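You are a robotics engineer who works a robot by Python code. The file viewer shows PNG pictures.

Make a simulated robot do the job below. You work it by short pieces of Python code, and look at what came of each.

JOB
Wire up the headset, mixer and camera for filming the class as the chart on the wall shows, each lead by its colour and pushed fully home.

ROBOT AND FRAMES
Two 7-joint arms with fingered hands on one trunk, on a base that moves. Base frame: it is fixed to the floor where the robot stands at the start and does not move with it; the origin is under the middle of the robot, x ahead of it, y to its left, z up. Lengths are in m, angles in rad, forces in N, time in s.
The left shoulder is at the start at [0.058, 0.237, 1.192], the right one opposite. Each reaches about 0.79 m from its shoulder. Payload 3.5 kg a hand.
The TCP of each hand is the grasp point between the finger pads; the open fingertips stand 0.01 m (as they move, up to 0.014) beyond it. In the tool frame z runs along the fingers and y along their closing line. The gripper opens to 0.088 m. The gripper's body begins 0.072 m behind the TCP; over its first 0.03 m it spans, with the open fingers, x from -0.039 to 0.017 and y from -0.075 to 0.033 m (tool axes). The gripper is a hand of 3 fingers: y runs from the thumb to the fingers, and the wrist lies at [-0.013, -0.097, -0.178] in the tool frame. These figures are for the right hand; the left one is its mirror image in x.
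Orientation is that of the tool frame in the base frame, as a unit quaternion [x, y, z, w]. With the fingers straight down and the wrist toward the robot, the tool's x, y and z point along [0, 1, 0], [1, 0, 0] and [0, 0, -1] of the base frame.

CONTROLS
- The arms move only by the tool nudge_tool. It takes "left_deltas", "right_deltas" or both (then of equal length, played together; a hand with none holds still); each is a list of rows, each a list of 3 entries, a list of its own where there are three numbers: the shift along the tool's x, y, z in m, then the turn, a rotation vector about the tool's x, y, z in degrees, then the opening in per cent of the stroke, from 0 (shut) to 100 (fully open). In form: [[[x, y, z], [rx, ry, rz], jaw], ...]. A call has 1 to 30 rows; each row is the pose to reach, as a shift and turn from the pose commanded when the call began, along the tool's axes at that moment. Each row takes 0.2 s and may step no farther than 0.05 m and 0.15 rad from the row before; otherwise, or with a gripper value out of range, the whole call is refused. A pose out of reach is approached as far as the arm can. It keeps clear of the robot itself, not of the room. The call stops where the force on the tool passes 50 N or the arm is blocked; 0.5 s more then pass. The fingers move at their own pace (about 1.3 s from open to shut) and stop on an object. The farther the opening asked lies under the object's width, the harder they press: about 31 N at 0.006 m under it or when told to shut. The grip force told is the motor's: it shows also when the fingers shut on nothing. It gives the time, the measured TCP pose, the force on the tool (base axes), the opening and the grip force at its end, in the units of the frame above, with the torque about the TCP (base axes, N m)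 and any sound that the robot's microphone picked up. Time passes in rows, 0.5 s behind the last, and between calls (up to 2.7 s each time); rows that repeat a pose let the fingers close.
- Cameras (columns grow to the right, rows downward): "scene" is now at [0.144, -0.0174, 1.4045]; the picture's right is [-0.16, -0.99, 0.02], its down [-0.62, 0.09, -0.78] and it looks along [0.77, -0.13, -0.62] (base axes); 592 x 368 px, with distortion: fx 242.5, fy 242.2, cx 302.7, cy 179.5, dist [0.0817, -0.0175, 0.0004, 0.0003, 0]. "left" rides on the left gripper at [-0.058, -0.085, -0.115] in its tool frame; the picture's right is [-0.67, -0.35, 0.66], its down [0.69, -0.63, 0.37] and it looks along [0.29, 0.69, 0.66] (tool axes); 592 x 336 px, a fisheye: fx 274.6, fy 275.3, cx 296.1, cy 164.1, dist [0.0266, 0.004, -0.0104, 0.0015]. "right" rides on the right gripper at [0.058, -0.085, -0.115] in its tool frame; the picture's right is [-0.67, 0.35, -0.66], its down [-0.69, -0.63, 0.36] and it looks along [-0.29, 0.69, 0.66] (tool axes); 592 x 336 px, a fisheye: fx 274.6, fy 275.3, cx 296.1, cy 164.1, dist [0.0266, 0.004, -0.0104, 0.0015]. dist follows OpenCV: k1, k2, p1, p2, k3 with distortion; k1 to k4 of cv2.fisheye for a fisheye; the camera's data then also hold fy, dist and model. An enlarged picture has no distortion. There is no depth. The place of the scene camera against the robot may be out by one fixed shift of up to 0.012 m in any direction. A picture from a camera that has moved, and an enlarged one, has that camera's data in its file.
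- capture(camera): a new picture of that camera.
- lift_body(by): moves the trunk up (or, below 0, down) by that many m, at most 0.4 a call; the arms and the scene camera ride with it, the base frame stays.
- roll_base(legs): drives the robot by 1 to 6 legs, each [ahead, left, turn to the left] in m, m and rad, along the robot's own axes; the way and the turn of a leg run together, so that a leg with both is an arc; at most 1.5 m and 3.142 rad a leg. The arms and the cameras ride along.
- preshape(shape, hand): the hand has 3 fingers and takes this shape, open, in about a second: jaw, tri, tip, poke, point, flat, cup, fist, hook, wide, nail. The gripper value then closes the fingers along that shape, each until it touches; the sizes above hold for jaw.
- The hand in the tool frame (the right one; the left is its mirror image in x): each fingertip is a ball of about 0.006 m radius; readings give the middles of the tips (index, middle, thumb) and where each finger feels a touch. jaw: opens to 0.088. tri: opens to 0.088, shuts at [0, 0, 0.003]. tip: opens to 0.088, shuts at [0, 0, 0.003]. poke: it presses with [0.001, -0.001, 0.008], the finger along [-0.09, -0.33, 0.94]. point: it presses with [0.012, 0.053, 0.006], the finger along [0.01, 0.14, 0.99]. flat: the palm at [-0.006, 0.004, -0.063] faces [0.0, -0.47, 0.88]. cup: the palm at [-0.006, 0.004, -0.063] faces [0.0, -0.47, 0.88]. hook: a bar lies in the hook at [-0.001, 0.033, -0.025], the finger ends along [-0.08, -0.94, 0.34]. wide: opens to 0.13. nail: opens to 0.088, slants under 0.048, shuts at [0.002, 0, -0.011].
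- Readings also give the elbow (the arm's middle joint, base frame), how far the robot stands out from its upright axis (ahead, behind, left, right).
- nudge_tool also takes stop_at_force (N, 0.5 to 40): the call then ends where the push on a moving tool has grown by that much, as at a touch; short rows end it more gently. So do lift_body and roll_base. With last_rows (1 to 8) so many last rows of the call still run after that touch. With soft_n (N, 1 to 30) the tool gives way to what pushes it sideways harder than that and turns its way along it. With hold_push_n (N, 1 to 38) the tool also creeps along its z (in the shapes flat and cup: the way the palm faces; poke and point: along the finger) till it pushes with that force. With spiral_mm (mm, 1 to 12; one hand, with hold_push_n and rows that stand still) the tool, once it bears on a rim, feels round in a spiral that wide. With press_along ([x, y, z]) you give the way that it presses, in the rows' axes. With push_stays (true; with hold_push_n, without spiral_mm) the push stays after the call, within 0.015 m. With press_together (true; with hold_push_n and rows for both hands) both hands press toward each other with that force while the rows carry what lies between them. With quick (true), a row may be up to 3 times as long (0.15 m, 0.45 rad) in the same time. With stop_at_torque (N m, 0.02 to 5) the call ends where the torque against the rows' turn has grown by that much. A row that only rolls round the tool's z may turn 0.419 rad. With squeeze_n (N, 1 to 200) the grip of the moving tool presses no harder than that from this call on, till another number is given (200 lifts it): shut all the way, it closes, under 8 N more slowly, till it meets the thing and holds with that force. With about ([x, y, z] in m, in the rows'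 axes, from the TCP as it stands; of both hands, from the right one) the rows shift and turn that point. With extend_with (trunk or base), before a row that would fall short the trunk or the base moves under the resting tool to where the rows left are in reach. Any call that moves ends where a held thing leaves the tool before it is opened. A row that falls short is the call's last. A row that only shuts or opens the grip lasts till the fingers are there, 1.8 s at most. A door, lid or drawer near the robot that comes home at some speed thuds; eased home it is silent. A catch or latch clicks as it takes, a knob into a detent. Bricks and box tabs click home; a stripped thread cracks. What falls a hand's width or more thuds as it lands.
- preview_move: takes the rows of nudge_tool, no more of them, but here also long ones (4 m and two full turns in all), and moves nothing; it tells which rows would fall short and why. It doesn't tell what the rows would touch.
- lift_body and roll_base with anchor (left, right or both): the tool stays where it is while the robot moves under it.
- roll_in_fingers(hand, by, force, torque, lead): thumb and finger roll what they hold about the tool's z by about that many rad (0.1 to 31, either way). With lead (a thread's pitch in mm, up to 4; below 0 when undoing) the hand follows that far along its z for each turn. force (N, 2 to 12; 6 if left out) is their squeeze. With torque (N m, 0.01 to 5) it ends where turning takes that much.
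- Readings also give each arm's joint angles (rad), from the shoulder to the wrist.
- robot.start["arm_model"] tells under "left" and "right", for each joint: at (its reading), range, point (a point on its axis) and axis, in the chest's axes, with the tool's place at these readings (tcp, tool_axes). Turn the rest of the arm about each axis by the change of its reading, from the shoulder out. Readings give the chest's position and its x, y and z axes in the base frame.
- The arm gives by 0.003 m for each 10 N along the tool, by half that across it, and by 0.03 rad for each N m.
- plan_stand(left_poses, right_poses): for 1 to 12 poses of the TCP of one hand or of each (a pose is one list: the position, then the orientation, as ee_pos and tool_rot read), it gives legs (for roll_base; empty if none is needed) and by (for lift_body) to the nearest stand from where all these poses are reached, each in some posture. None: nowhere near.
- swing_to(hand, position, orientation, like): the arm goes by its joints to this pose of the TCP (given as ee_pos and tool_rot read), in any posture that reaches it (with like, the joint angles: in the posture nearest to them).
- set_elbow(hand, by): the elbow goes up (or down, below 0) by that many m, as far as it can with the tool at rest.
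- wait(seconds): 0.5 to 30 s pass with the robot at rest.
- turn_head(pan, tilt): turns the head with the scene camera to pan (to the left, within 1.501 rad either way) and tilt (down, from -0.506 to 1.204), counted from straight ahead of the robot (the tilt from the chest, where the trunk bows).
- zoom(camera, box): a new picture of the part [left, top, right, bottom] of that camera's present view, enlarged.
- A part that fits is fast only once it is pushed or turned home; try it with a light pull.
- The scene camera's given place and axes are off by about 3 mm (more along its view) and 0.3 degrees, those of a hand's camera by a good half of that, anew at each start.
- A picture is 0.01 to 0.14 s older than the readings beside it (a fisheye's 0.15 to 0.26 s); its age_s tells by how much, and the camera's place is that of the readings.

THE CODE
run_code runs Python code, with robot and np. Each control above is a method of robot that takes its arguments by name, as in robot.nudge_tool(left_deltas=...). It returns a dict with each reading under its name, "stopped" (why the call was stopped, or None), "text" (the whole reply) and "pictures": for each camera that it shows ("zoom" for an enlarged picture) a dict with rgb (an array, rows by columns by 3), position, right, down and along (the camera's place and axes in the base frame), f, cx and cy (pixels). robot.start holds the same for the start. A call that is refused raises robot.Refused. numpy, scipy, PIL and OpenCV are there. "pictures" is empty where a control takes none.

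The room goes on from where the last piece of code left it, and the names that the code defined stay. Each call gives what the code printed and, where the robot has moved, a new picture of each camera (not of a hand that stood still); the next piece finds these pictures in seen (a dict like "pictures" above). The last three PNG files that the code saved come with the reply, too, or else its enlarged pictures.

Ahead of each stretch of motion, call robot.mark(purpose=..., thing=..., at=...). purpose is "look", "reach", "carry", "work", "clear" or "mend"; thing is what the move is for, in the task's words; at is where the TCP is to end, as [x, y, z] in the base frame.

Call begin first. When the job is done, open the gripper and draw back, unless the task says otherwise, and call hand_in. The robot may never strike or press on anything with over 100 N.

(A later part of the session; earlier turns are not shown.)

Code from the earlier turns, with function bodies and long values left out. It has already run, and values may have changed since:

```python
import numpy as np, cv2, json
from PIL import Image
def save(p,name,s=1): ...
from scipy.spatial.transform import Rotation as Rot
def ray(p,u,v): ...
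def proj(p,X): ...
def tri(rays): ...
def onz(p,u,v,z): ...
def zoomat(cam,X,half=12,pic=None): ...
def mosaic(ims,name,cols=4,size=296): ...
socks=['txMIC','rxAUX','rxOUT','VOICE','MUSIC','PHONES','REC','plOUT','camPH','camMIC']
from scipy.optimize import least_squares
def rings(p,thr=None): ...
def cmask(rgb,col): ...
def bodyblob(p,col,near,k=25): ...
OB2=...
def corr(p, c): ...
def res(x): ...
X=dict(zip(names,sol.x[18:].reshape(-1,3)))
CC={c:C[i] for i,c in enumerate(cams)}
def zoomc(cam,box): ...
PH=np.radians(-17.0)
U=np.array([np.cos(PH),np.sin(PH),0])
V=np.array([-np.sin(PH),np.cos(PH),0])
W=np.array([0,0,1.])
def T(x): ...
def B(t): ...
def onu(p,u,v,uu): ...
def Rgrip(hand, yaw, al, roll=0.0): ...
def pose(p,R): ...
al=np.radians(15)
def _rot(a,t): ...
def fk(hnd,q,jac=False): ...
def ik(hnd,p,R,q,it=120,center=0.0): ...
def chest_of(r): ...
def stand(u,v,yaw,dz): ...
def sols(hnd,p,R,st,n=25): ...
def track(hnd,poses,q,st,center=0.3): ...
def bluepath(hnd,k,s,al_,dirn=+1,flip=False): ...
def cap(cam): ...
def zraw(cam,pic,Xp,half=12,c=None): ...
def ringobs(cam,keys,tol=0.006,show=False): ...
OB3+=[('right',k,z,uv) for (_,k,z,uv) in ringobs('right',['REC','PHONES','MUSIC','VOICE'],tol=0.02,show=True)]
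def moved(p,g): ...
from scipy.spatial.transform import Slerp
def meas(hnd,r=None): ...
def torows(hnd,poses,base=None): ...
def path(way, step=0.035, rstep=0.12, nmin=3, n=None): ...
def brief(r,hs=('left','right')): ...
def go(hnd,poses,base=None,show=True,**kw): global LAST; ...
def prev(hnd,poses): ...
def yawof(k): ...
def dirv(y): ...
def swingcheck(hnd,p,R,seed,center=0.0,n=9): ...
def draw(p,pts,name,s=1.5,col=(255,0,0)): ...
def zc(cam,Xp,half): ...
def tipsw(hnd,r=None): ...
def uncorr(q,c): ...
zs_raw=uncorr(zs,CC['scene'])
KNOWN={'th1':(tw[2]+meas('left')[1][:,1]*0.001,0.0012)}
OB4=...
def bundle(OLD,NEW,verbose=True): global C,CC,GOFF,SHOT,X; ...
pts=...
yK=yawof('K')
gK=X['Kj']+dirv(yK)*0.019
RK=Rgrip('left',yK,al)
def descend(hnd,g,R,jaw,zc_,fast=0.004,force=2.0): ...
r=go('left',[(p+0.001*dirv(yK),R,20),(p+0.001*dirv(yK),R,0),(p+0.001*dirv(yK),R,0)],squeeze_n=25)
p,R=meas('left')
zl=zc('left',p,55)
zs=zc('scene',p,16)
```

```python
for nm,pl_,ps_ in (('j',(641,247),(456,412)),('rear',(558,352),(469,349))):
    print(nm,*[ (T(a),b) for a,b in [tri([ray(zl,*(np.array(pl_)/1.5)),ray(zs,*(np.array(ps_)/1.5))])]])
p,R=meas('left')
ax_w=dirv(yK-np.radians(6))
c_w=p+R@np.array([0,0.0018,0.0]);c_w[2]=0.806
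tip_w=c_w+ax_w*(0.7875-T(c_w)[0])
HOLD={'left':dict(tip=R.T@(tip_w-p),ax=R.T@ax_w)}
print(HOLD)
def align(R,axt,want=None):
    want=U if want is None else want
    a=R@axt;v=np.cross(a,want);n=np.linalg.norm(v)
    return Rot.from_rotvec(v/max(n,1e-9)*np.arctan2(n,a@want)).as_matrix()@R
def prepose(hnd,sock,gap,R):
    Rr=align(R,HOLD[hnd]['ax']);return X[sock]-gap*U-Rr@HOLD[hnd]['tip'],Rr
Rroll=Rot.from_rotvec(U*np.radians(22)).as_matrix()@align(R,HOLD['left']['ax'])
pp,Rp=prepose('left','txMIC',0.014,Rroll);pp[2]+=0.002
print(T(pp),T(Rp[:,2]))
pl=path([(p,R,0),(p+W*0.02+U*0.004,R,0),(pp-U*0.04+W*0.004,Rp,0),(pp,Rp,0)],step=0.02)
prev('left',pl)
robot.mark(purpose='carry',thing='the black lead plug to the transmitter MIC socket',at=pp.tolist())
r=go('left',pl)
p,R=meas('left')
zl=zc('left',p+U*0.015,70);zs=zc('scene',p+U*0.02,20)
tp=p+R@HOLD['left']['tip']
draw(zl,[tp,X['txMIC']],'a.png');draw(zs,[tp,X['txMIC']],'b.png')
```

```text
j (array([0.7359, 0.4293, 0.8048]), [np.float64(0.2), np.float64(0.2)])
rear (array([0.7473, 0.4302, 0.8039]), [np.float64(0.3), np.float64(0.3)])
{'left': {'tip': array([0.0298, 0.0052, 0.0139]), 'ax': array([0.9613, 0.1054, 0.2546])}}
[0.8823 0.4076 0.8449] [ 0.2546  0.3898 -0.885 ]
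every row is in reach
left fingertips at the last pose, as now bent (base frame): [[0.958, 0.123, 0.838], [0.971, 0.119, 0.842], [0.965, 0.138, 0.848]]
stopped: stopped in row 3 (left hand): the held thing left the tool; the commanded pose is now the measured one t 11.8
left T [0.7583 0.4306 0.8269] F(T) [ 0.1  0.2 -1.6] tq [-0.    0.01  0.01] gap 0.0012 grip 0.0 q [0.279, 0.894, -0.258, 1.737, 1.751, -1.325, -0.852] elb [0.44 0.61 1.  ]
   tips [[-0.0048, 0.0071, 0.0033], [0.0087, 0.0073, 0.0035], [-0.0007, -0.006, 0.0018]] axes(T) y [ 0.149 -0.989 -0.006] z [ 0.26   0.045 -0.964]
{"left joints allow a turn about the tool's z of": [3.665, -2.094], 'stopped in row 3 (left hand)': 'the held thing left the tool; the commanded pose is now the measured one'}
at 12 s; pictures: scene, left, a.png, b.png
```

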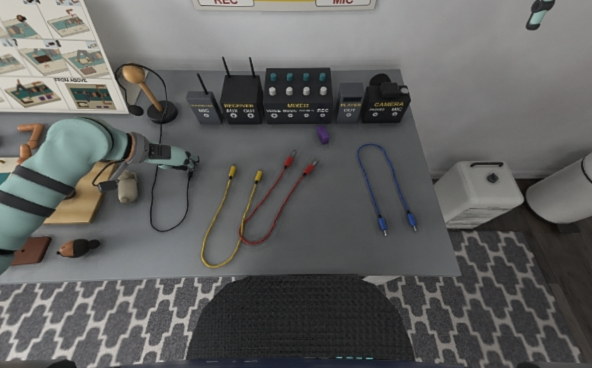

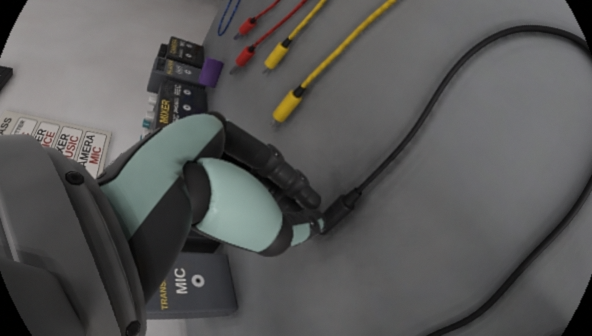

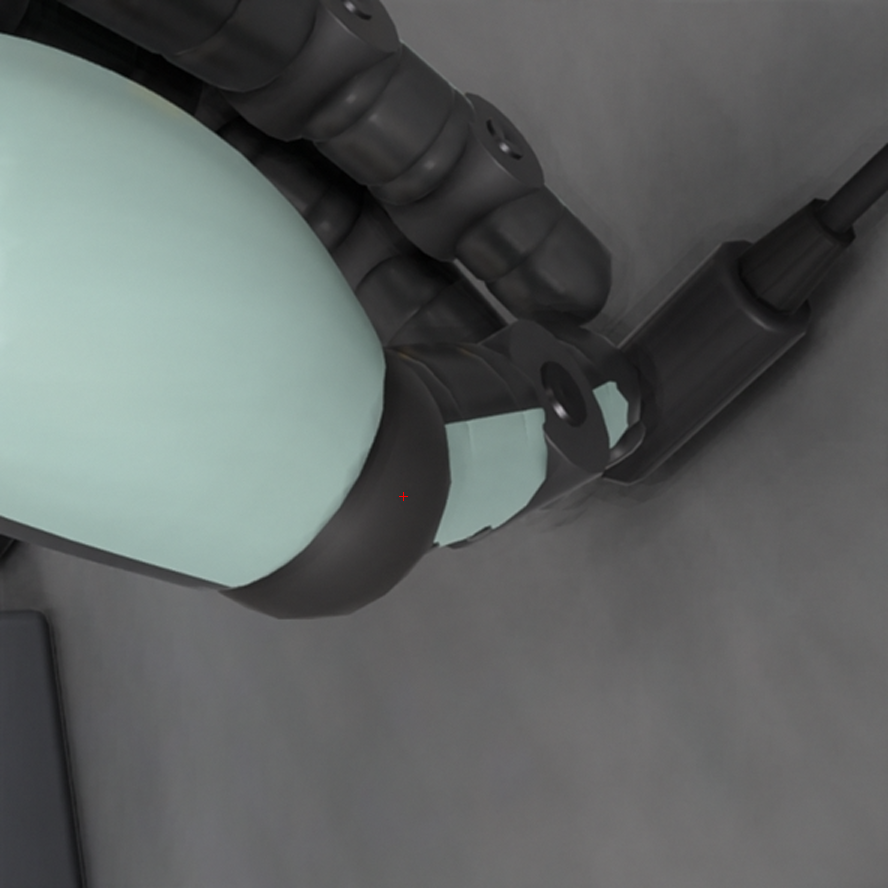

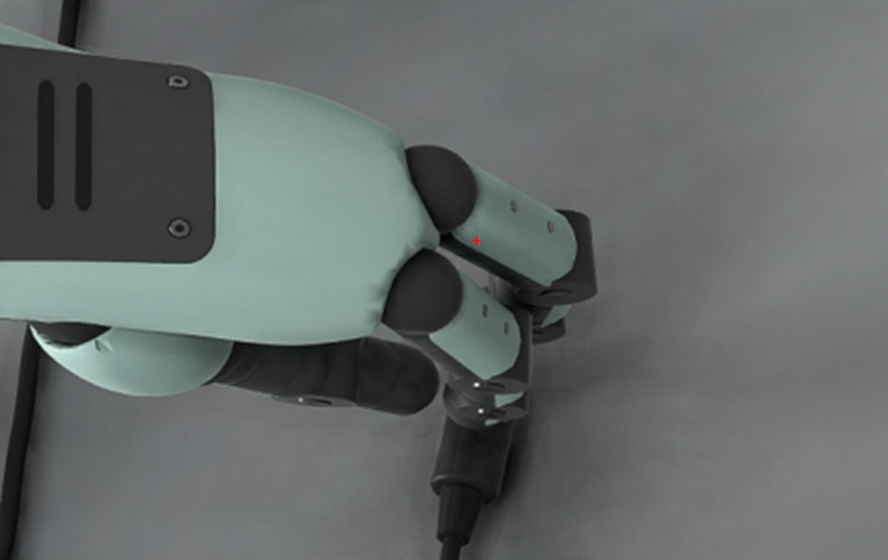

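```python
robot.mark(purpose='mend',thing='the black lead plug',at=B([0.753,0.431,0.82]).tolist())
r=robot.preshape(shape='nail',hand='left');LAST=r;brief(r,('left',))
zl=zc('left',B([0.755,0.431,0.806]),70);zs=zc('scene',B([0.755,0.431,0.806]),24)
draw(zl,tipsw('left'),'a.png');draw(zs,tipsw('left'),'b.png')
```

```text
stopped: None t 12.7
left T [0.7583 0.4308 0.8274] F(T) [ 0.3 -0.1 -0.5] tq [0.01 0.02 0.02] gap 0.0819 grip 0.1 q [0.279, 0.895, -0.258, 1.738, 1.751, -1.326, -0.85] elb [0.43 0.61 1.  ]
   tips [[-0.0014, 0.0476, 0.0028], [0.0071, -0.0038, -0.0385], [-0.0002, -0.0484, 0.0023]] axes(T) y [ 0.149 -0.989 -0.006] z [ 0.26   0.045 -0.964]
{}
at 15 s; pictures: scene, left, a.png, b.png
```

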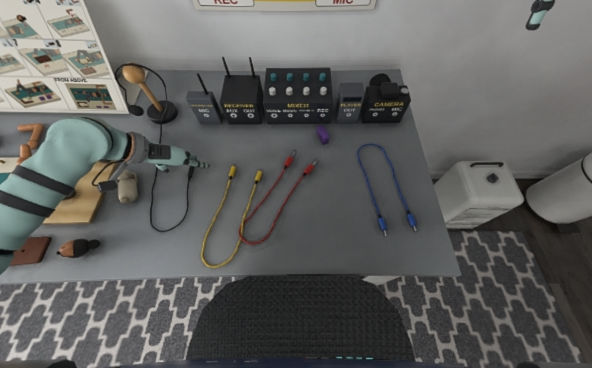

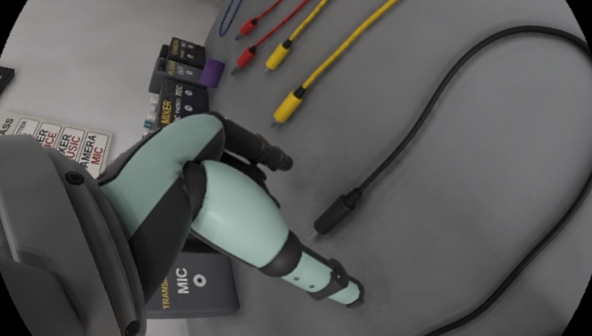

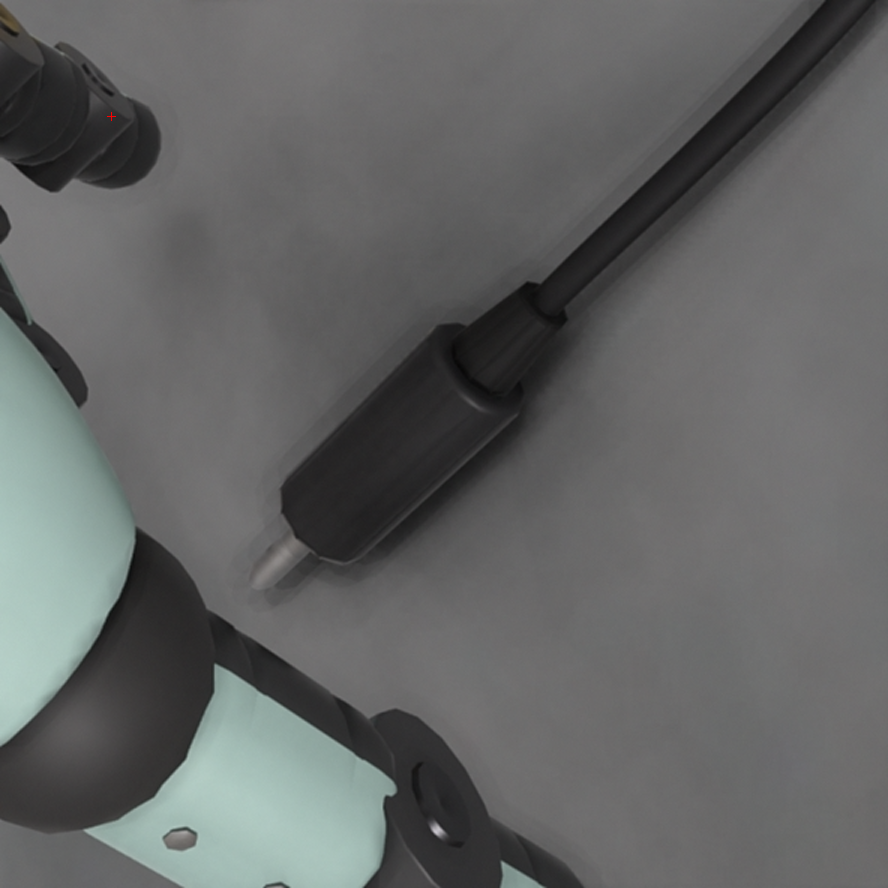

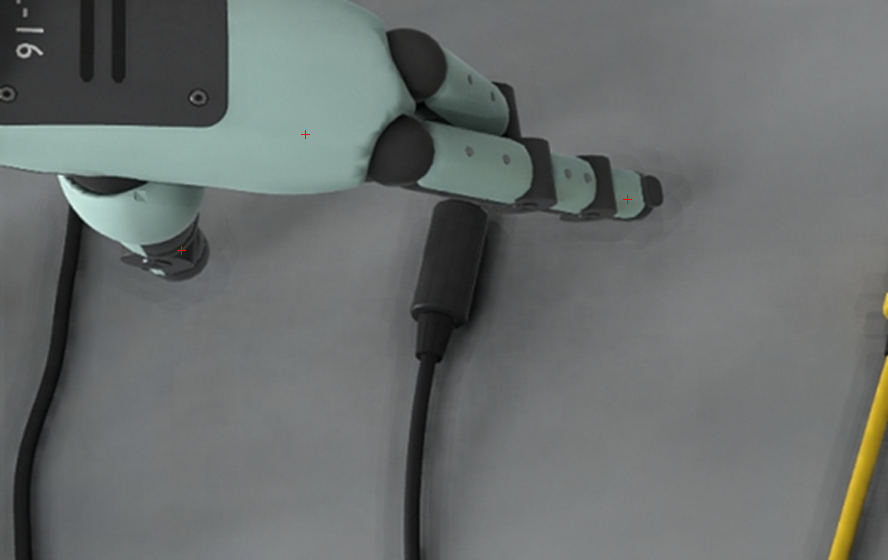

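```python
q={n:onz(zl,u/1.5,v/1.5,0.806) for n,(u,v) in dict(j=(548,301),rear=(478,367),front=(312,520),tip=(253,588)).items()}
q2={n:onz(zs,u/1.5,v/1.5,0.806) for n,(u,v) in dict(j=(430,357),rear=(436,311),front=(461,207)).items()}
for n in q: print(n,T(q[n]),T(q2[n]) if n in q2 else '')
d_=q['tip']-q['rear'];yK=np.arctan2(d_[1],d_[0]);print(np.degrees(yK-PH),np.linalg.norm(d_))
d_=q2['front']-q2['rear'];print(np.degrees(np.arctan2(d_[1],d_[0])-PH))
al=np.radians(20)
gK=q['rear']+dirv(yK)*0.011
RK=Rgrip('left',yK,al)
pinch=np.array([-0.002,0,-0.007])
tcp=gK-RK@pinch
p,R=meas('left')
tgt=np.array([tcp[0],tcp[1],0.818])
r=go('left',[(p+(tgt-p)*t,Slerp([0,1],Rot.from_matrix([R,RK]))(t).as_matrix(),j) for t,j in ((0.3,60),(0.6,40),(0.85,28),(1,28),(1,28))])
zl=zc('left',B([0.755,0.431,0.81]),70);zs=zc('scene',B([0.755,0.431,0.81]),20)
draw(zl,tipsw('left'),'a.png');draw(zs,tipsw('left'),'b.png')
```

```text
j [0.7343 0.4316 0.806 ] [0.7349 0.4283 0.806 ]
rear [0.7452 0.4318 0.806 ] [0.7467 0.4295 0.806 ]
front [0.7744 0.4319 0.806 ] [0.7741 0.4297 0.806 ]
tip [0.787  0.4333 0.806 ] 
2.03364083307601 0.04185566067452696
0.40124647040836986
stopped: None t 18.9
left T [0.7597 0.4319 0.8178] F(T) [ 0.1 -0.5  0.2] tq [-0.01  0.01  0.  ] gap 0.0284 grip 3.0 q [0.257, 0.866, -0.236, 1.703, 1.784, -1.319, -1.054] elb [0.43 0.6  0.99]
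   tips [[-0.0009, 0.0188, -0.0097], [0.0072, -0.0027, -0.039], [-0.0013, -0.0207, -0.0109]] axes(T) y [ 0.042 -0.999  0.002] z [ 0.34   0.012 -0.94 ]
{"left joints allow a turn about the tool's z of": [4.363, -1.92]}
at 19 s; pictures: scene, left, a.png, b.png
```

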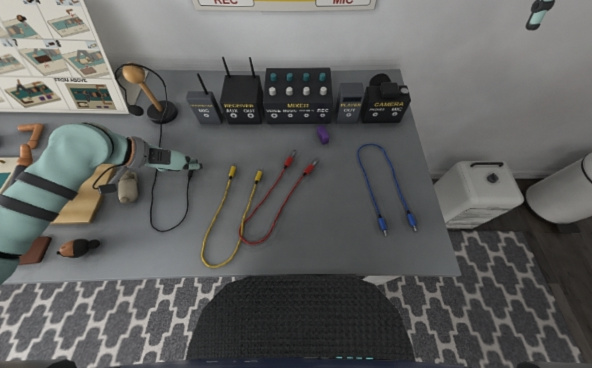

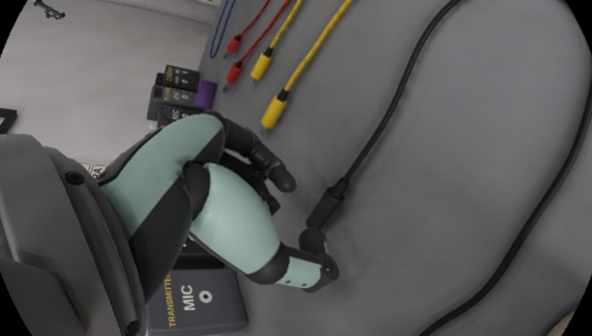

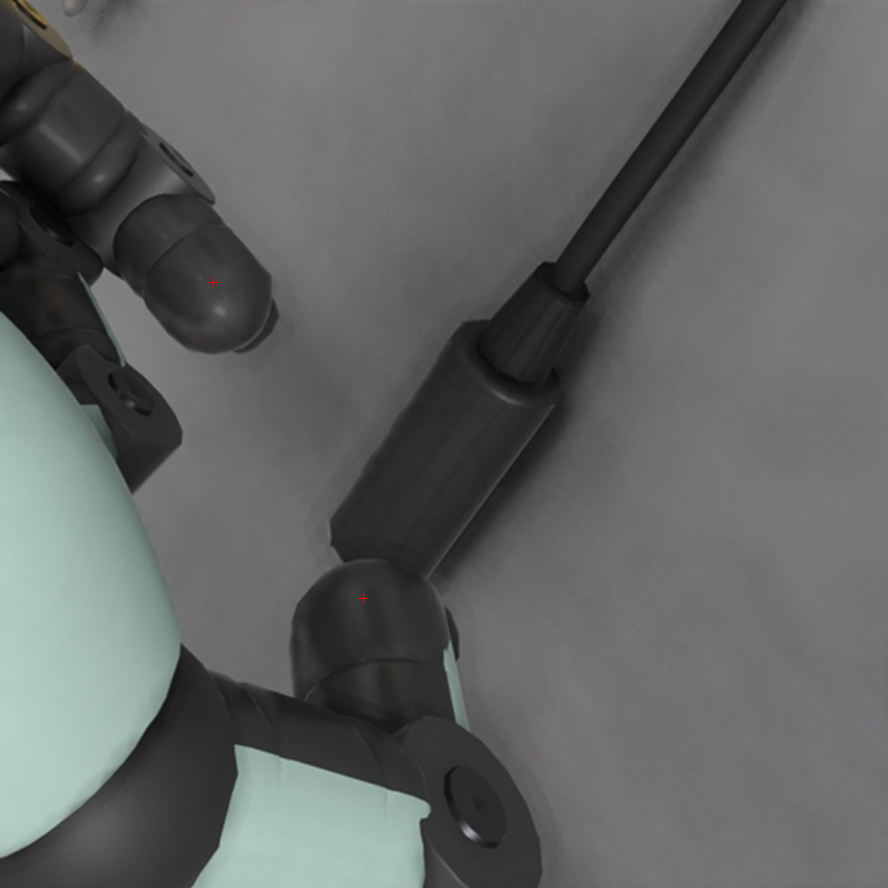

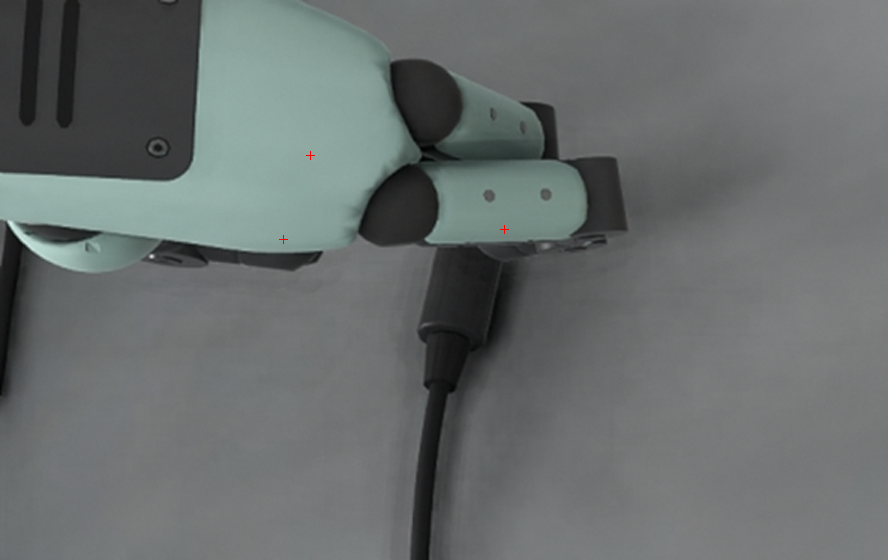

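```python
p,R=meas('left')
g_=p-V*0.0015
r=descend('left',g_,RK,28,0.7975)
print(r.get('left_touch'))
p,R=meas('left')
zl=zc('left',B([0.755,0.431,0.806]),60)
draw(zl,tipsw('left'),'a.png',s=1)
```

```text
stopped: stopped in row 9 (left hand): the force on the tool changed by as much as was asked; the commanded pose now lies on the row's line, as far along as the tool got t 21.1
left T [0.7597 0.4305 0.7969] F(T) [ 1.1 -0.3  1. ] tq [-0.01  0.03  0.  ] gap 0.0249 grip 0.1 q [0.255, 0.827, -0.25, 1.649, 1.766, -1.302, -1.117] elb [0.43 0.59 0.98]
   tips [[-0.001, 0.0185, -0.011], [0.0072, -0.0027, -0.039], [-0.0008, -0.0182, -0.0114]] axes(T) y [ 0.032 -0.999  0.003] z [ 0.338  0.008 -0.941]
{'left_touch': [[-0.0045, 0.0168, -0.0042], None, None], "left joints allow a turn about the tool's z of": [4.538, -1.745], 'stopped in row 9 (left hand)': "the force on the tool changed by as much as was asked; the commanded pose now lies on the row's line, as far along as the tool got"}
[[-0.0045, 0.0168, -0.0042], None, None]
at 21 s; pictures: scene, left, a.png
```

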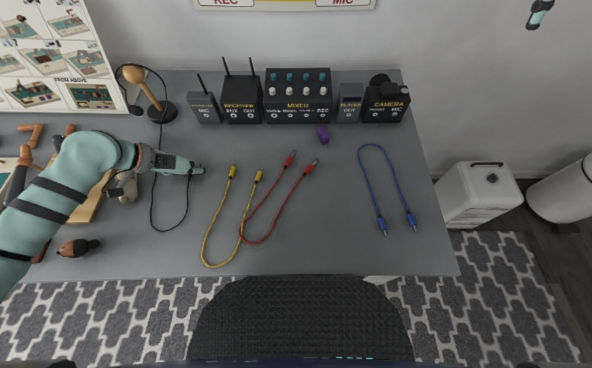

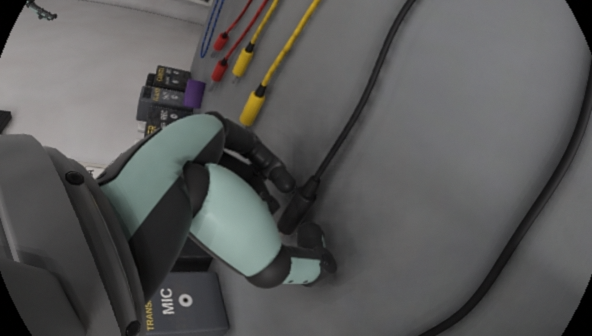

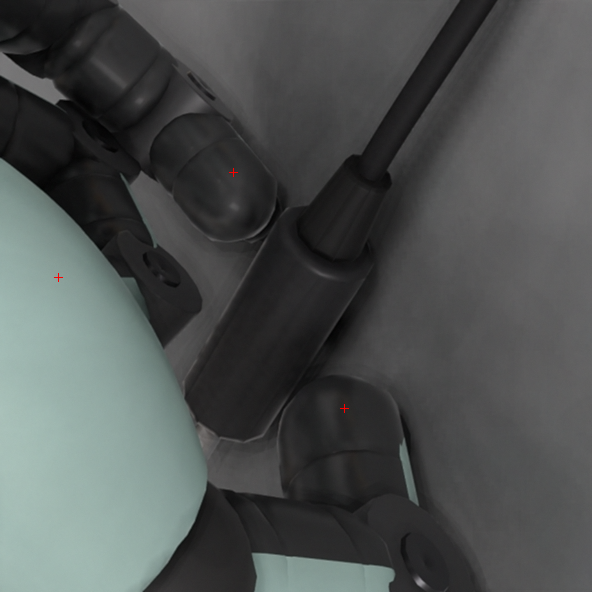

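```python
p,R=meas('left')
r=robot.nudge_tool(left_deltas=[[[0,0,0],[0,0,0],0]]*3,squeeze_n=15,hold_push_n=3,press_along=(R.T@-W).tolist());LAST=r;brief(r,('left',))
zl=zc('left',B([0.755,0.431,0.806]),60)
draw(zl,tipsw('left'),'a.png',s=1.5)
```

```text
stopped: None t 23.2
left T [0.7596 0.4295 0.798 ] F(T) [-0.9  0.3  3.7] tq [-0.05  0.07 -0.02] gap 0.0073 grip 15.3 q [0.257, 0.826, -0.251, 1.646, 1.766, -1.302, -1.117] elb [0.43 0.59 0.98]
   tips [[-0.0035, 0.0073, -0.0114], [0.0067, -0.0026, -0.0468], [-0.002, -0.0108, -0.013]] axes(T) y [ 0.032 -0.999  0.003] z [ 0.338  0.008 -0.941]
{'left_mean force': [-0.02, -0.47, 3.04], 'left_touch': [[-0.0035, 0.0056, -0.0096], None, [-0.0018, -0.0068, -0.0116]], 'right_mean force': [-0.19, -0.16, -0.1], "left joints allow a turn about the tool's z of": [4.538, -1.745]}
at 23 s; pictures: scene, left, a.png
```

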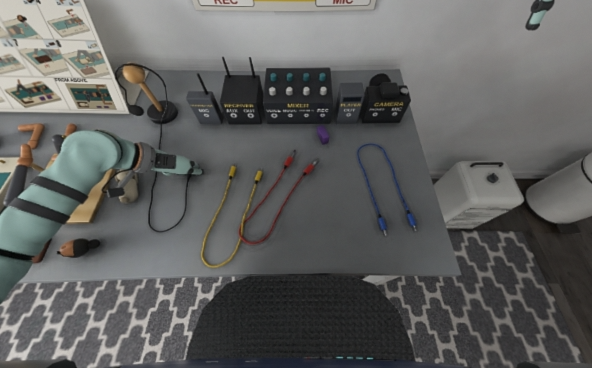

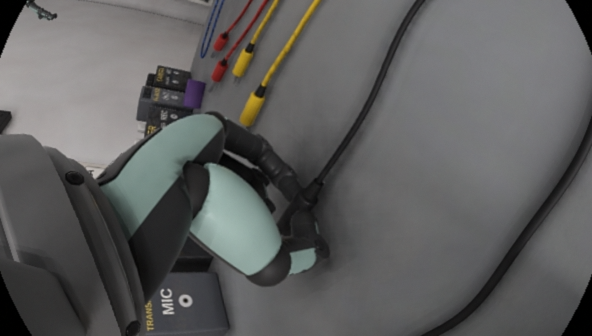

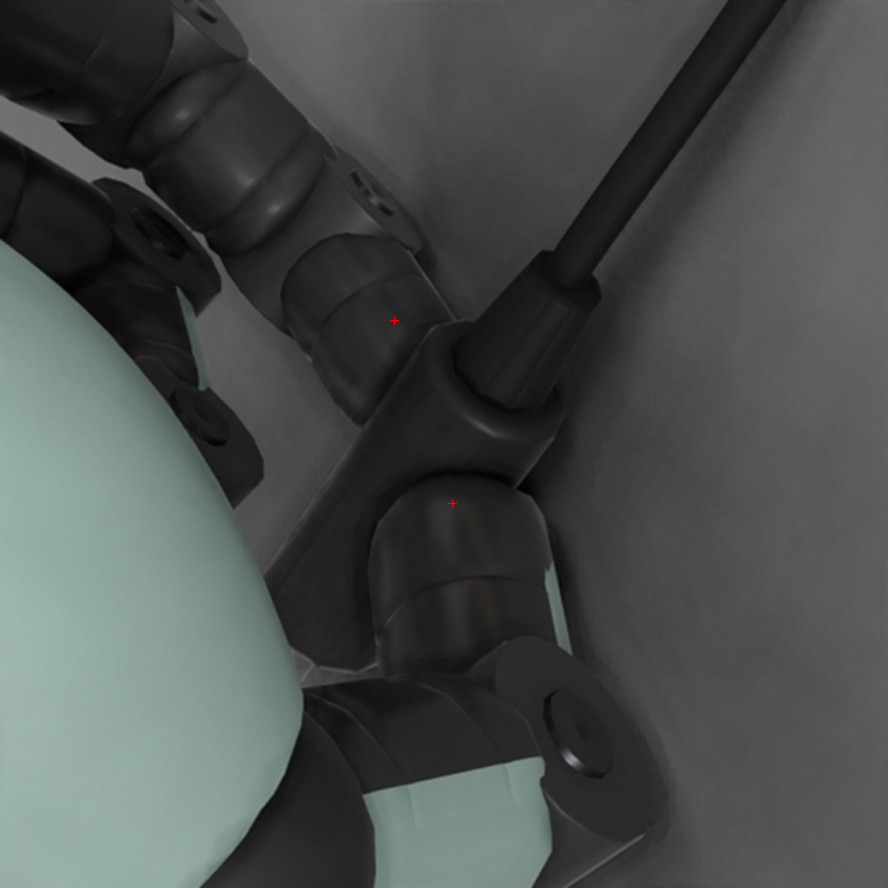

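```python
p,R=meas('left')
ax=R.T@dirv(yK);pc=np.array([-0.0027,-0.0006,-0.0105])
HOLD={'left':dict(tip=pc+0.034*ax,ax=ax)}
pp,Rp=prepose('left','txMIC',0.012,R);pp[2]+=0.002
print(T(pp))
pl=[(p+W*0.006,R,0)]+path([(p+W*0.006,R,0),(p+W*0.025+U*0.012,R,0),(pp-U*0.04+W*0.003,Rp,0),(pp,Rp,0)],step=0.022)
robot.mark(purpose='carry',thing='the black lead plug to the transmitter MIC socket',at=pp.tolist())
r=go('left',pl)
p,R=meas('left')
zl=zc('left',p+U*0.01+W*0.008,75);zs=zc('scene',p+U*0.02,20)
tp=p+R@HOLD['left']['tip']
draw(zl,[tp,X['txMIC']],'a.png');draw(zs,[tp,X['txMIC']],'b.png')
```

```text
[0.8891 0.4074 0.8299]
stopped: None t 25.7
left T [0.8896 0.4081 0.8278] F(T) [ 0.3  0.4 -0.3] tq [ 0.01 -0.03 -0.01] gap 0.0062 grip 6.9 q [0.724, 0.681, -0.356, 1.107, 1.84, -1.429, -1.225] elb [0.55 0.53 1.01]
   tips [[-0.0031, 0.0066, -0.0122], [0.007, -0.0024, -0.0488], [-0.0039, -0.0124, -0.0121]] axes(T) y [-0.006 -1.    -0.004] z [ 0.338  0.002 -0.941]
{'left_touch': [[-0.0025, 0.0038, -0.0104], None, [-0.0032, -0.008, -0.0107]], "left joints allow a turn about the tool's z of": [3.142, -2.269]}
at 26 s; pictures: scene, left, a.png, b.png
```

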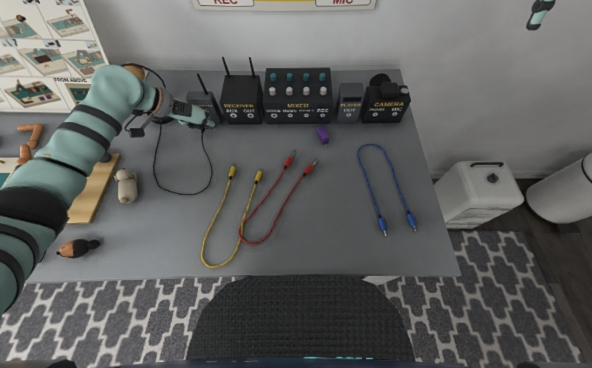

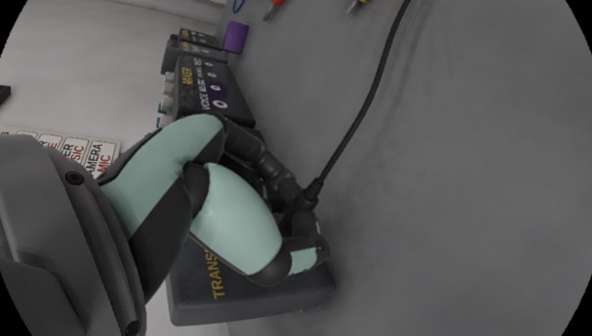

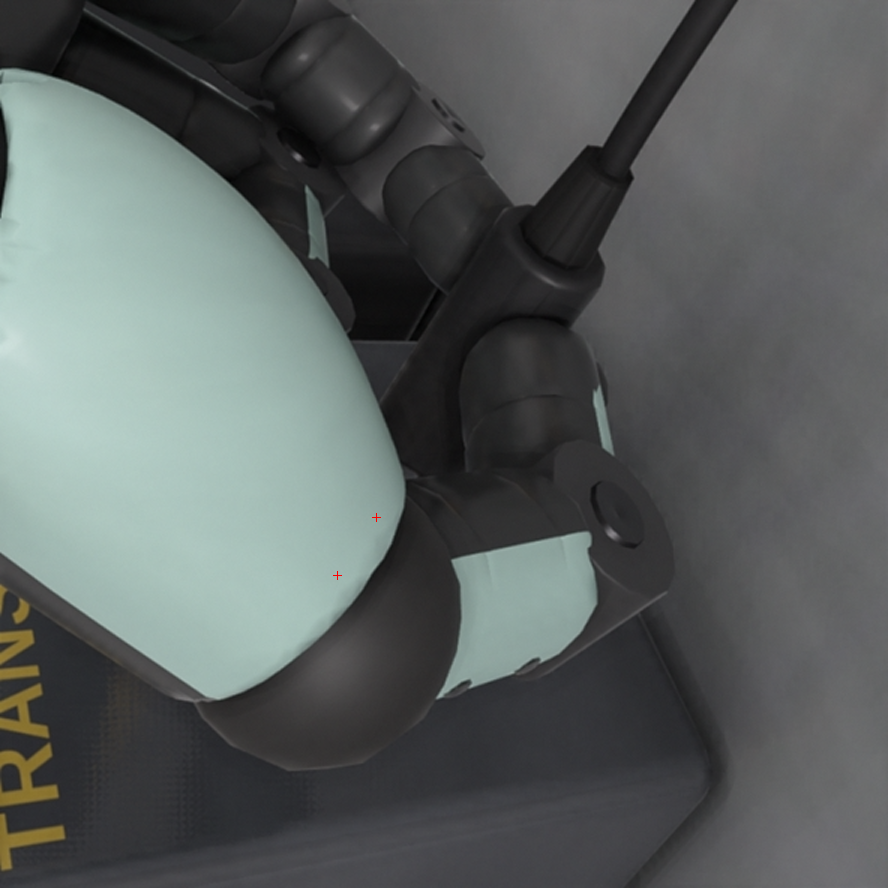

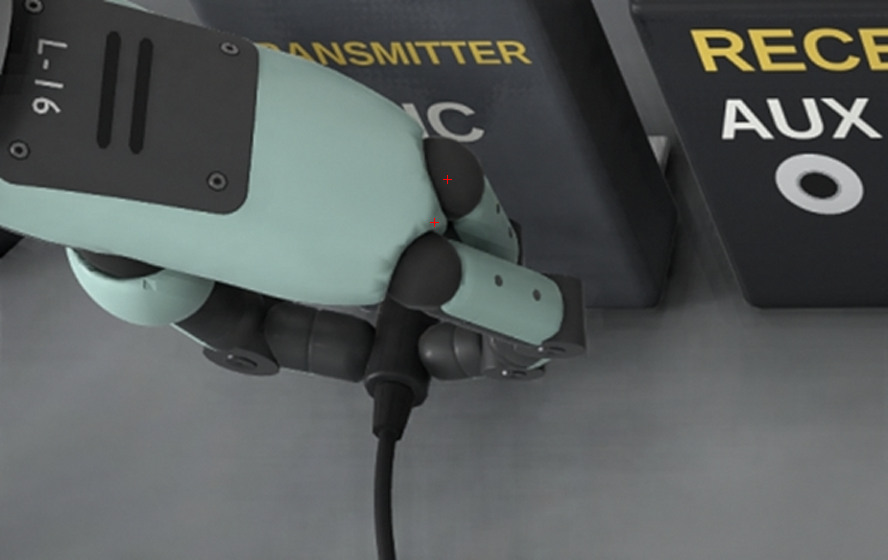

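```python
def enh(rgb,g=2.2,lo=10,hi=150):
    x=np.clip((rgb.astype(np.float32)-lo)/(hi-lo),0,1);return (255*x**(1/g*1.5)).astype(np.uint8)
def grid(im,s=1.5,stepg=50):
    im=cv2.resize(im,None,fx=s,fy=s,interpolation=cv2.INTER_CUBIC).copy();return im
cen=p+R@(pc-0.004*ax)
zl=zc('left',cen,42);zs=zc('scene',cen-U*0.004,8)
Image.fromarray(grid(enh(zl['rgb'],hi=110))).save('a.png');Image.fromarray(grid(enh(zs['rgb'],hi=130))).save('b.png')
print(zl['f'],zs['f'])
```

```text
1869.9 3952.1
at 26 s; pictures: a.png, b.png
```

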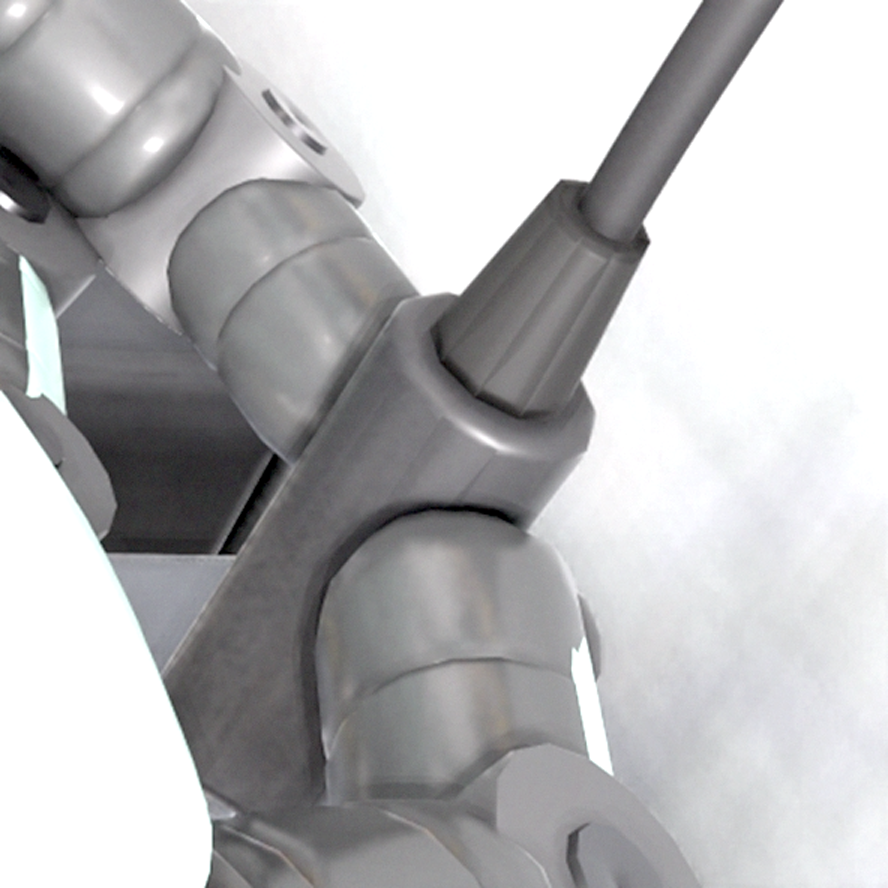

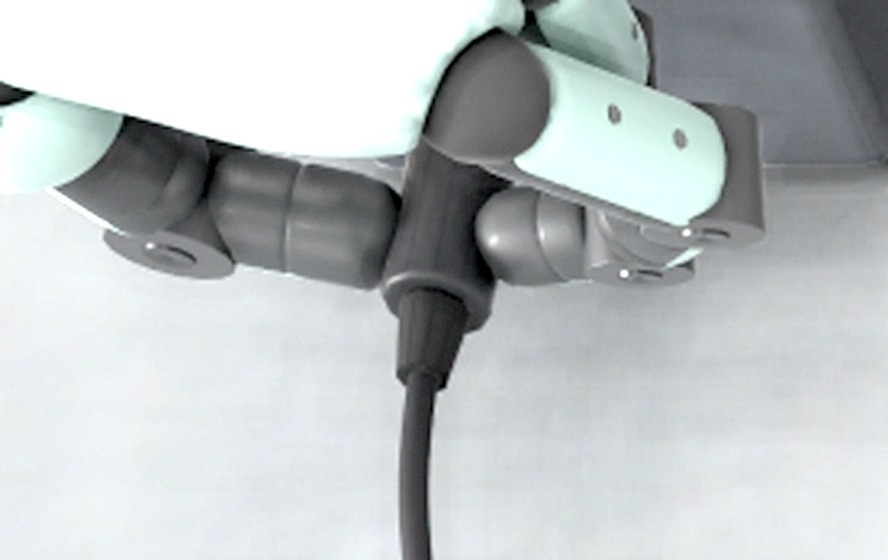

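```python
def shotfix(cam,keys=socks,tol=0.006,verbose=True):
    # small correction of this one picture from the visible socket rings
    ob=ringobs(cam,keys,tol=tol)
    def res(c):
        r=[]
        for _,k,z,uv in ob:
            o,d=ray(corr(z,CC[cam]+c),*uv);r+=list(np.cross(X[k]-o,d)/0.0003)
        return np.r_[r,c[:3]/0.001,c[3:]/0.002]
    s=least_squares(res,np.zeros(6),x_scale=0.001,loss='soft_l1')
    if verbose: print(cam,[o[1] for o in ob],'fix',(s.x*1000).round(1),'res',(np.linalg.norm(res(s.x)[:-6].reshape(-1,3),axis=1)*0.3).round(1))
    return CC[cam]+s.x
def axd(a): return np.array([np.cos(a[1])*np.cos(PH+a[0]),np.cos(a[1])*np.sin(PH+a[0]),np.sin(a[1])])
def fitplug(views,rear0,rad,Lr=0.0108,a0=(0,0),extra=None):
    # views: (pic, [(s,u,v)], [(u,v)], sigma, free shift sigma)
    def res(x):
        c=x[:3];a=axd(x[3:5]);r=[]
        for i,(pic,pts,sil,sg,fs) in enumerate(views):
            off=x[5+3*i:8+3*i];r+=list(off/fs)
            for s,u,v in pts:
                o,d=ray(pic,u,v);r+=list(np.cross(c+off+s*a-o,d)/sg)
            for u,v in sil:
                o,d=ray(pic,u,v);n=np.cross(a,d);n/=np.linalg.norm(n);r.append((abs((c+off-o)@n)-rad)/sg)
        if extra: r+=list(extra(c,a))
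        return np.array(r)
    s=least_squares(res,np.r_[rear0,a0,np.zeros(3*len(views))],x_scale=0.001)
    cov=np.linalg.inv(s.jac.T@s.jac)
    print('rear',T(s.x[:3]),'yaw,pitch',np.degrees(s.x[3:5]).round(1),'+-',np.degrees(np.sqrt(np.diag(cov))[3:5]).round(1),'offs',[(1000*T(o)).round(1) for o in s.x[5:].reshape(-1,3)],'cost',round(s.cost,1))
    return s.x[:3],axd(s.x[3:5])
cs=shotfix('scene');cl=shotfix('left')
zs2=corr(uncorr(zs,CC['scene']),cs);zl2=corr(uncorr(zl,CC['left']),cl)
f=lambda L:[tuple(x[:-2])+((x[-2]+.5)/1.5-.5,(x[-1]+.5)/1.5-.5) for x in L]
views=[(zl2,f([(-0.0108,605,212),(0,508,357)]),f([(400,303),(345,390),(290,470),(235,557),(165,675),(590,447),(560,487),(530,527)]),0.00015,0.001),
       (zs2,f([(-0.0108,421,380),(0,434,307)]),f([(412,160),(400,215),(386,285),(494,295)]),0.0003,0.0006)]
rear,axw=fitplug(views,cen,0.0064)
tipw=rear+axw*0.042
print('tip',T(tipw),'sock',T(X['txMIC']),'pinch',T(p+R@np.array([-0.0029,-0.0021,-0.0105])))
draw(zl2,[rear+axw*s for s in(-0.0108,0,0.028,0.042)],'a.png');draw(zs2,[rear+axw*s for s in(-0.0108,0,0.028,0.042)],'b.png')
```

```text
scene ['rxAUX', 'rxOUT', 'VOICE', 'MUSIC', 'PHONES', 'REC', 'plOUT', 'camPH', 'camMIC'] fix [-0.  -0.4  0.3  1.   0.   0.7] res [0.  0.  0.1 0.1 0.  0.2 0.1 0.  0.1]
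left ['VOICE', 'MUSIC', 'PHONES', 'REC', 'plOUT', 'camPH', 'camMIC'] fix [ 2.   5.6  0.1  3.2 -0.2  0.2] res [0.1 0.1 0.4 0.3 0.1 0.4 0.2]
rear [0.8812 0.4107 0.8294] yaw,pitch [-1.3  1.6] +- [0.6 0.6] offs [array([ 0.6, -2.5, -0.6]), array([-0.2,  0.9,  0.2])] cost 18.6
tip [0.9231 0.4097 0.8306] sock [0.929  0.4081 0.8369] pinch [0.8834 0.4102 0.8367]
at 26 s; pictures: a.png, b.png
```

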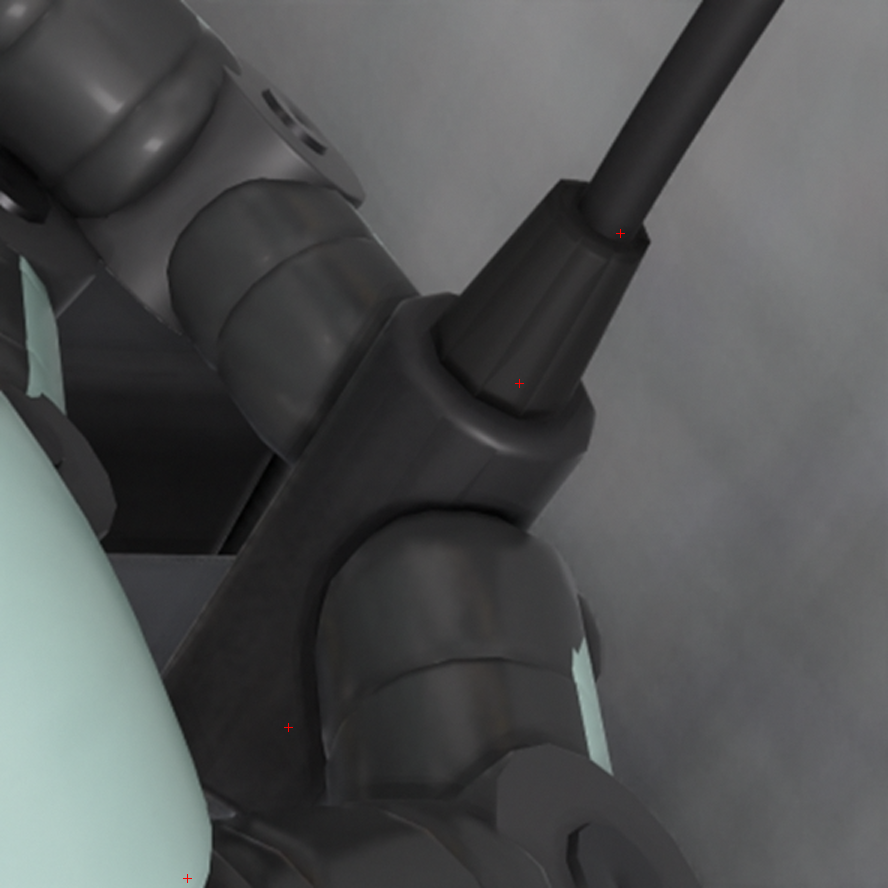

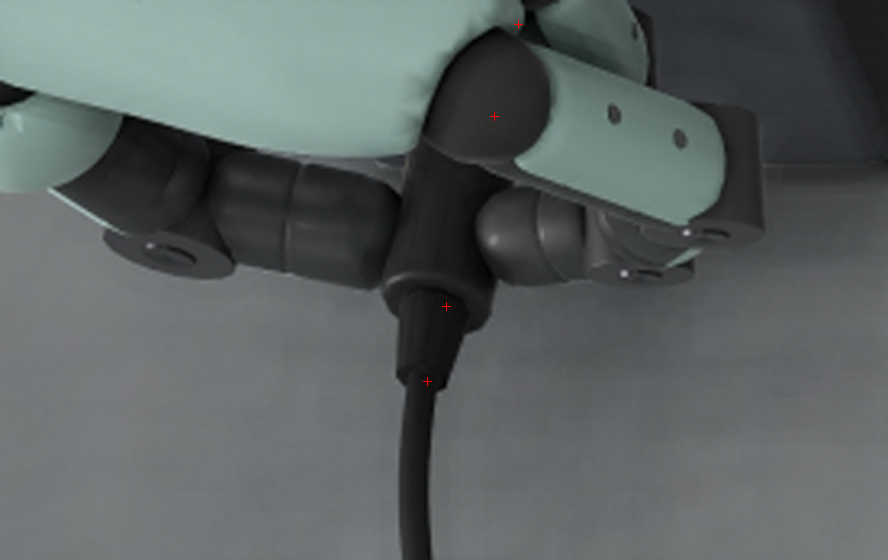

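```python
def rect(pic,u0,vr,zr,res=0.0001):
    vs=np.arange(vr[1],vr[0],-res);zz=np.arange(zr[1],zr[0],-res)
    Pw=u0*U+vs[None,:,None]*V+zz[:,None,None]*W
    d=Pw-pic['position'];x=d@pic['right'];y=d@pic['down'];w=d@pic['along']
    return cv2.remap(pic['rgb'],(pic['cx']+pic['f']*x/w).astype(np.float32),(pic['cy']+pic['f']*y/w).astype(np.float32),cv2.INTER_LINEAR)
zs_old=[o[2] for o in OB4 if o[0]=='scene' and o[1]=='txMIC'][0]
zl_old=[o[2] for o in OB3 if o[0]=='left' and o[1]=='txMIC'][0]
zl_now=zraw('left',cap('left'),B([0.927,0.425,0.862]),60)
u0=T(X['txMIC'])[0]+0.0008
ims=[rect(corr(q,CC[c]),u0,(0.37,0.445),(0.795,0.90),0.00015) for q,c in((zs_old,'scene'),(zl_old,'left'),(zl_now,'left'))]
Image.fromarray(np.hstack(ims)).save('a.png')
OB5=ringobs('left',socks,tol=0.009,show=True)+ringobs('scene',socks)
Image.fromarray(np.hstack(ims)).save('a.png')
```

```text
left VOICE [-1.9 -4.7] 19.2
left MUSIC [-2.  -4.9] 14.9
left PHONES [-2.2 -5. ] 15.4
left REC [-2.2 -4.9] 15.7
left plOUT [-1.9 -4.4] 16.4
left camPH [-1.6 -3.7] 16.6
left camMIC [-1.7 -3.8] 17.2
at 26 s; pictures: a.png
```

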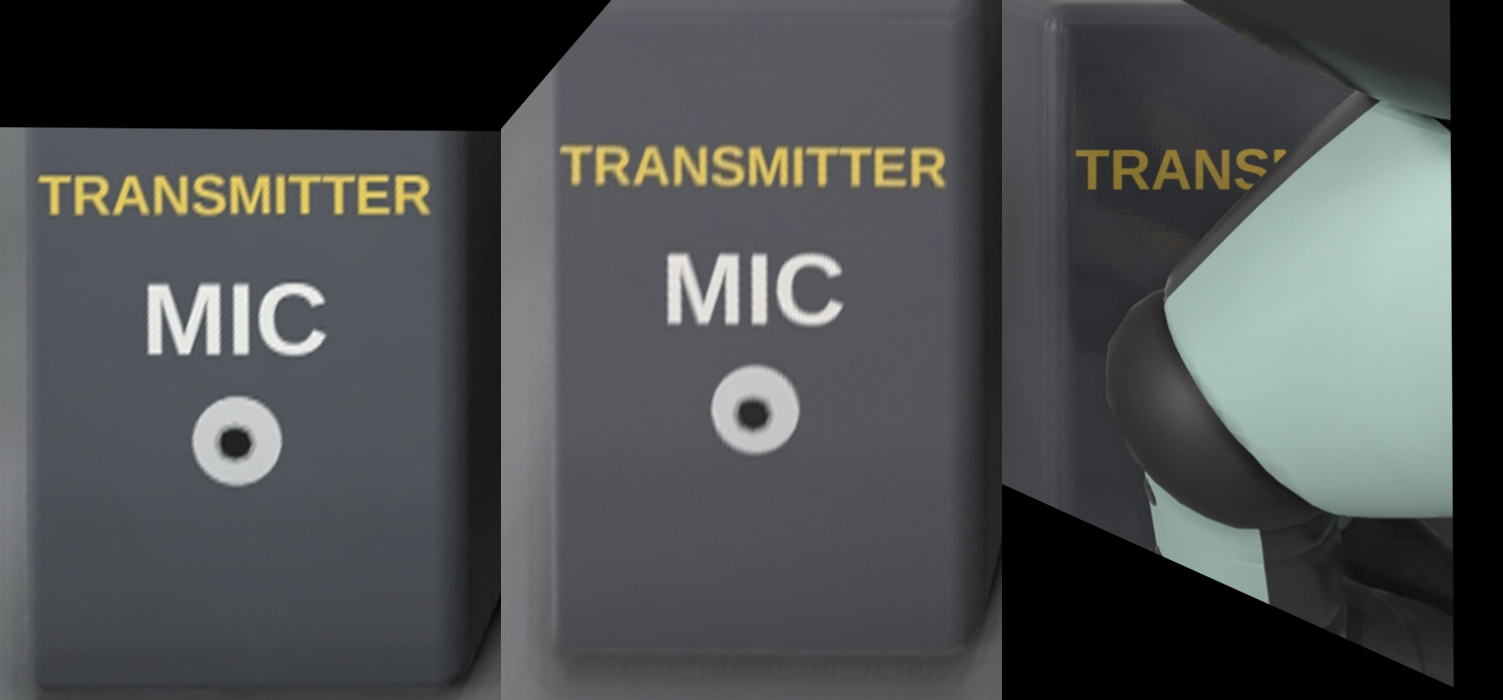

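```python
def yel(im):
    f=im.astype(np.float32);s=np.clip((np.minimum(f[...,0],f[...,1])-f[...,2])/(f[...,0]+20),0,1);return cv2.GaussianBlur(s,(0,0),2)
def matchpatch(ref,cur_,box,feat=yel):
    x0,y0,x1,y1=box;t=feat(ref)[y0:y1,x0:x1];c=feat(cur_)
    m=cv2.matchTemplate(c,t,cv2.TM_CCOEFF_NORMED);_,mx,_,loc=cv2.minMaxLoc(m)
    Wm=np.array([[1,0,loc[0]],[0,1,loc[1]]],np.float32)
    cc,Wm=cv2.findTransformECC(t,c,Wm,cv2.MOTION_AFFINE,(3,100,1e-6));print('match',round(mx,2),round(cc,3),Wm.round(3).tolist())
    return lambda x,y: Wm@np.array([x-x0,y-y0,1.])
box=(30,165,222,225)
TIE=[]
for im,(qraw,c) in zip(ims,((zs_old,'scene'),(zl_old,'left'),(zl_now,'left'))):
    m=matchpatch(ims[0],im,box)
    for nm,(x,y) in (('txT',(56,195)),('txS',(205,195))):
        xx,yy=m(x,y);Pw=B([u0,0.445-xx*0.00015,0.90-yy*0.00015])
        TIE.append((c,nm,qraw,proj(corr(qraw,CC[c]),Pw)));X.setdefault(nm,Pw)
socks_all=list(socks);socks=socks+['txT','txS']
for k in ['Y1','Y2','B1','B2']: KNOWN[k]=(np.r_[X[k][:2],0.806],np.array([1,1,0.0012]))
KNOWN.pop('th1');OB4=[o for o in OB4 if o[1]!='th1']
bundle(OB2,OB3+OB4+OB5+TIE);socks=socks_all
```

```text
match 1.0 1.0 [[1.0, 0.0, 30.01799964904785], [-0.0, 0.9990000128746033, 165.02099609375]]
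Traceback (most recent call last):
  File "code40", line 13, in <module>
    m=matchpatch(ims[0],im,box)
  File "code40", line 8, in matchpatch
    cc,Wm=cv2.findTransformECC(t,c,Wm,cv2.MOTION_AFFINE,(3,100,1e-6));print('match',round(mx,2),round(cc,3),Wm.round(3).tolist())
          ~~~~~~~~~~~~~~~~~~~~^^^^^^^^^^^^^^^^^^^^^^^^^^^^^^^^^^^^^^^
cv2.error: OpenCV(4.12.0) /io/opencv/modules/video/src/ecc.cpp:589: error: (-7:Iterations do not converge) The algorithm stopped before its convergence. The correlation is going to be minimized. Images may be uncorrelated or non-overlapped in function 'findTransformECC'
at 26 s; pictures: none, as the robot has not moved
```

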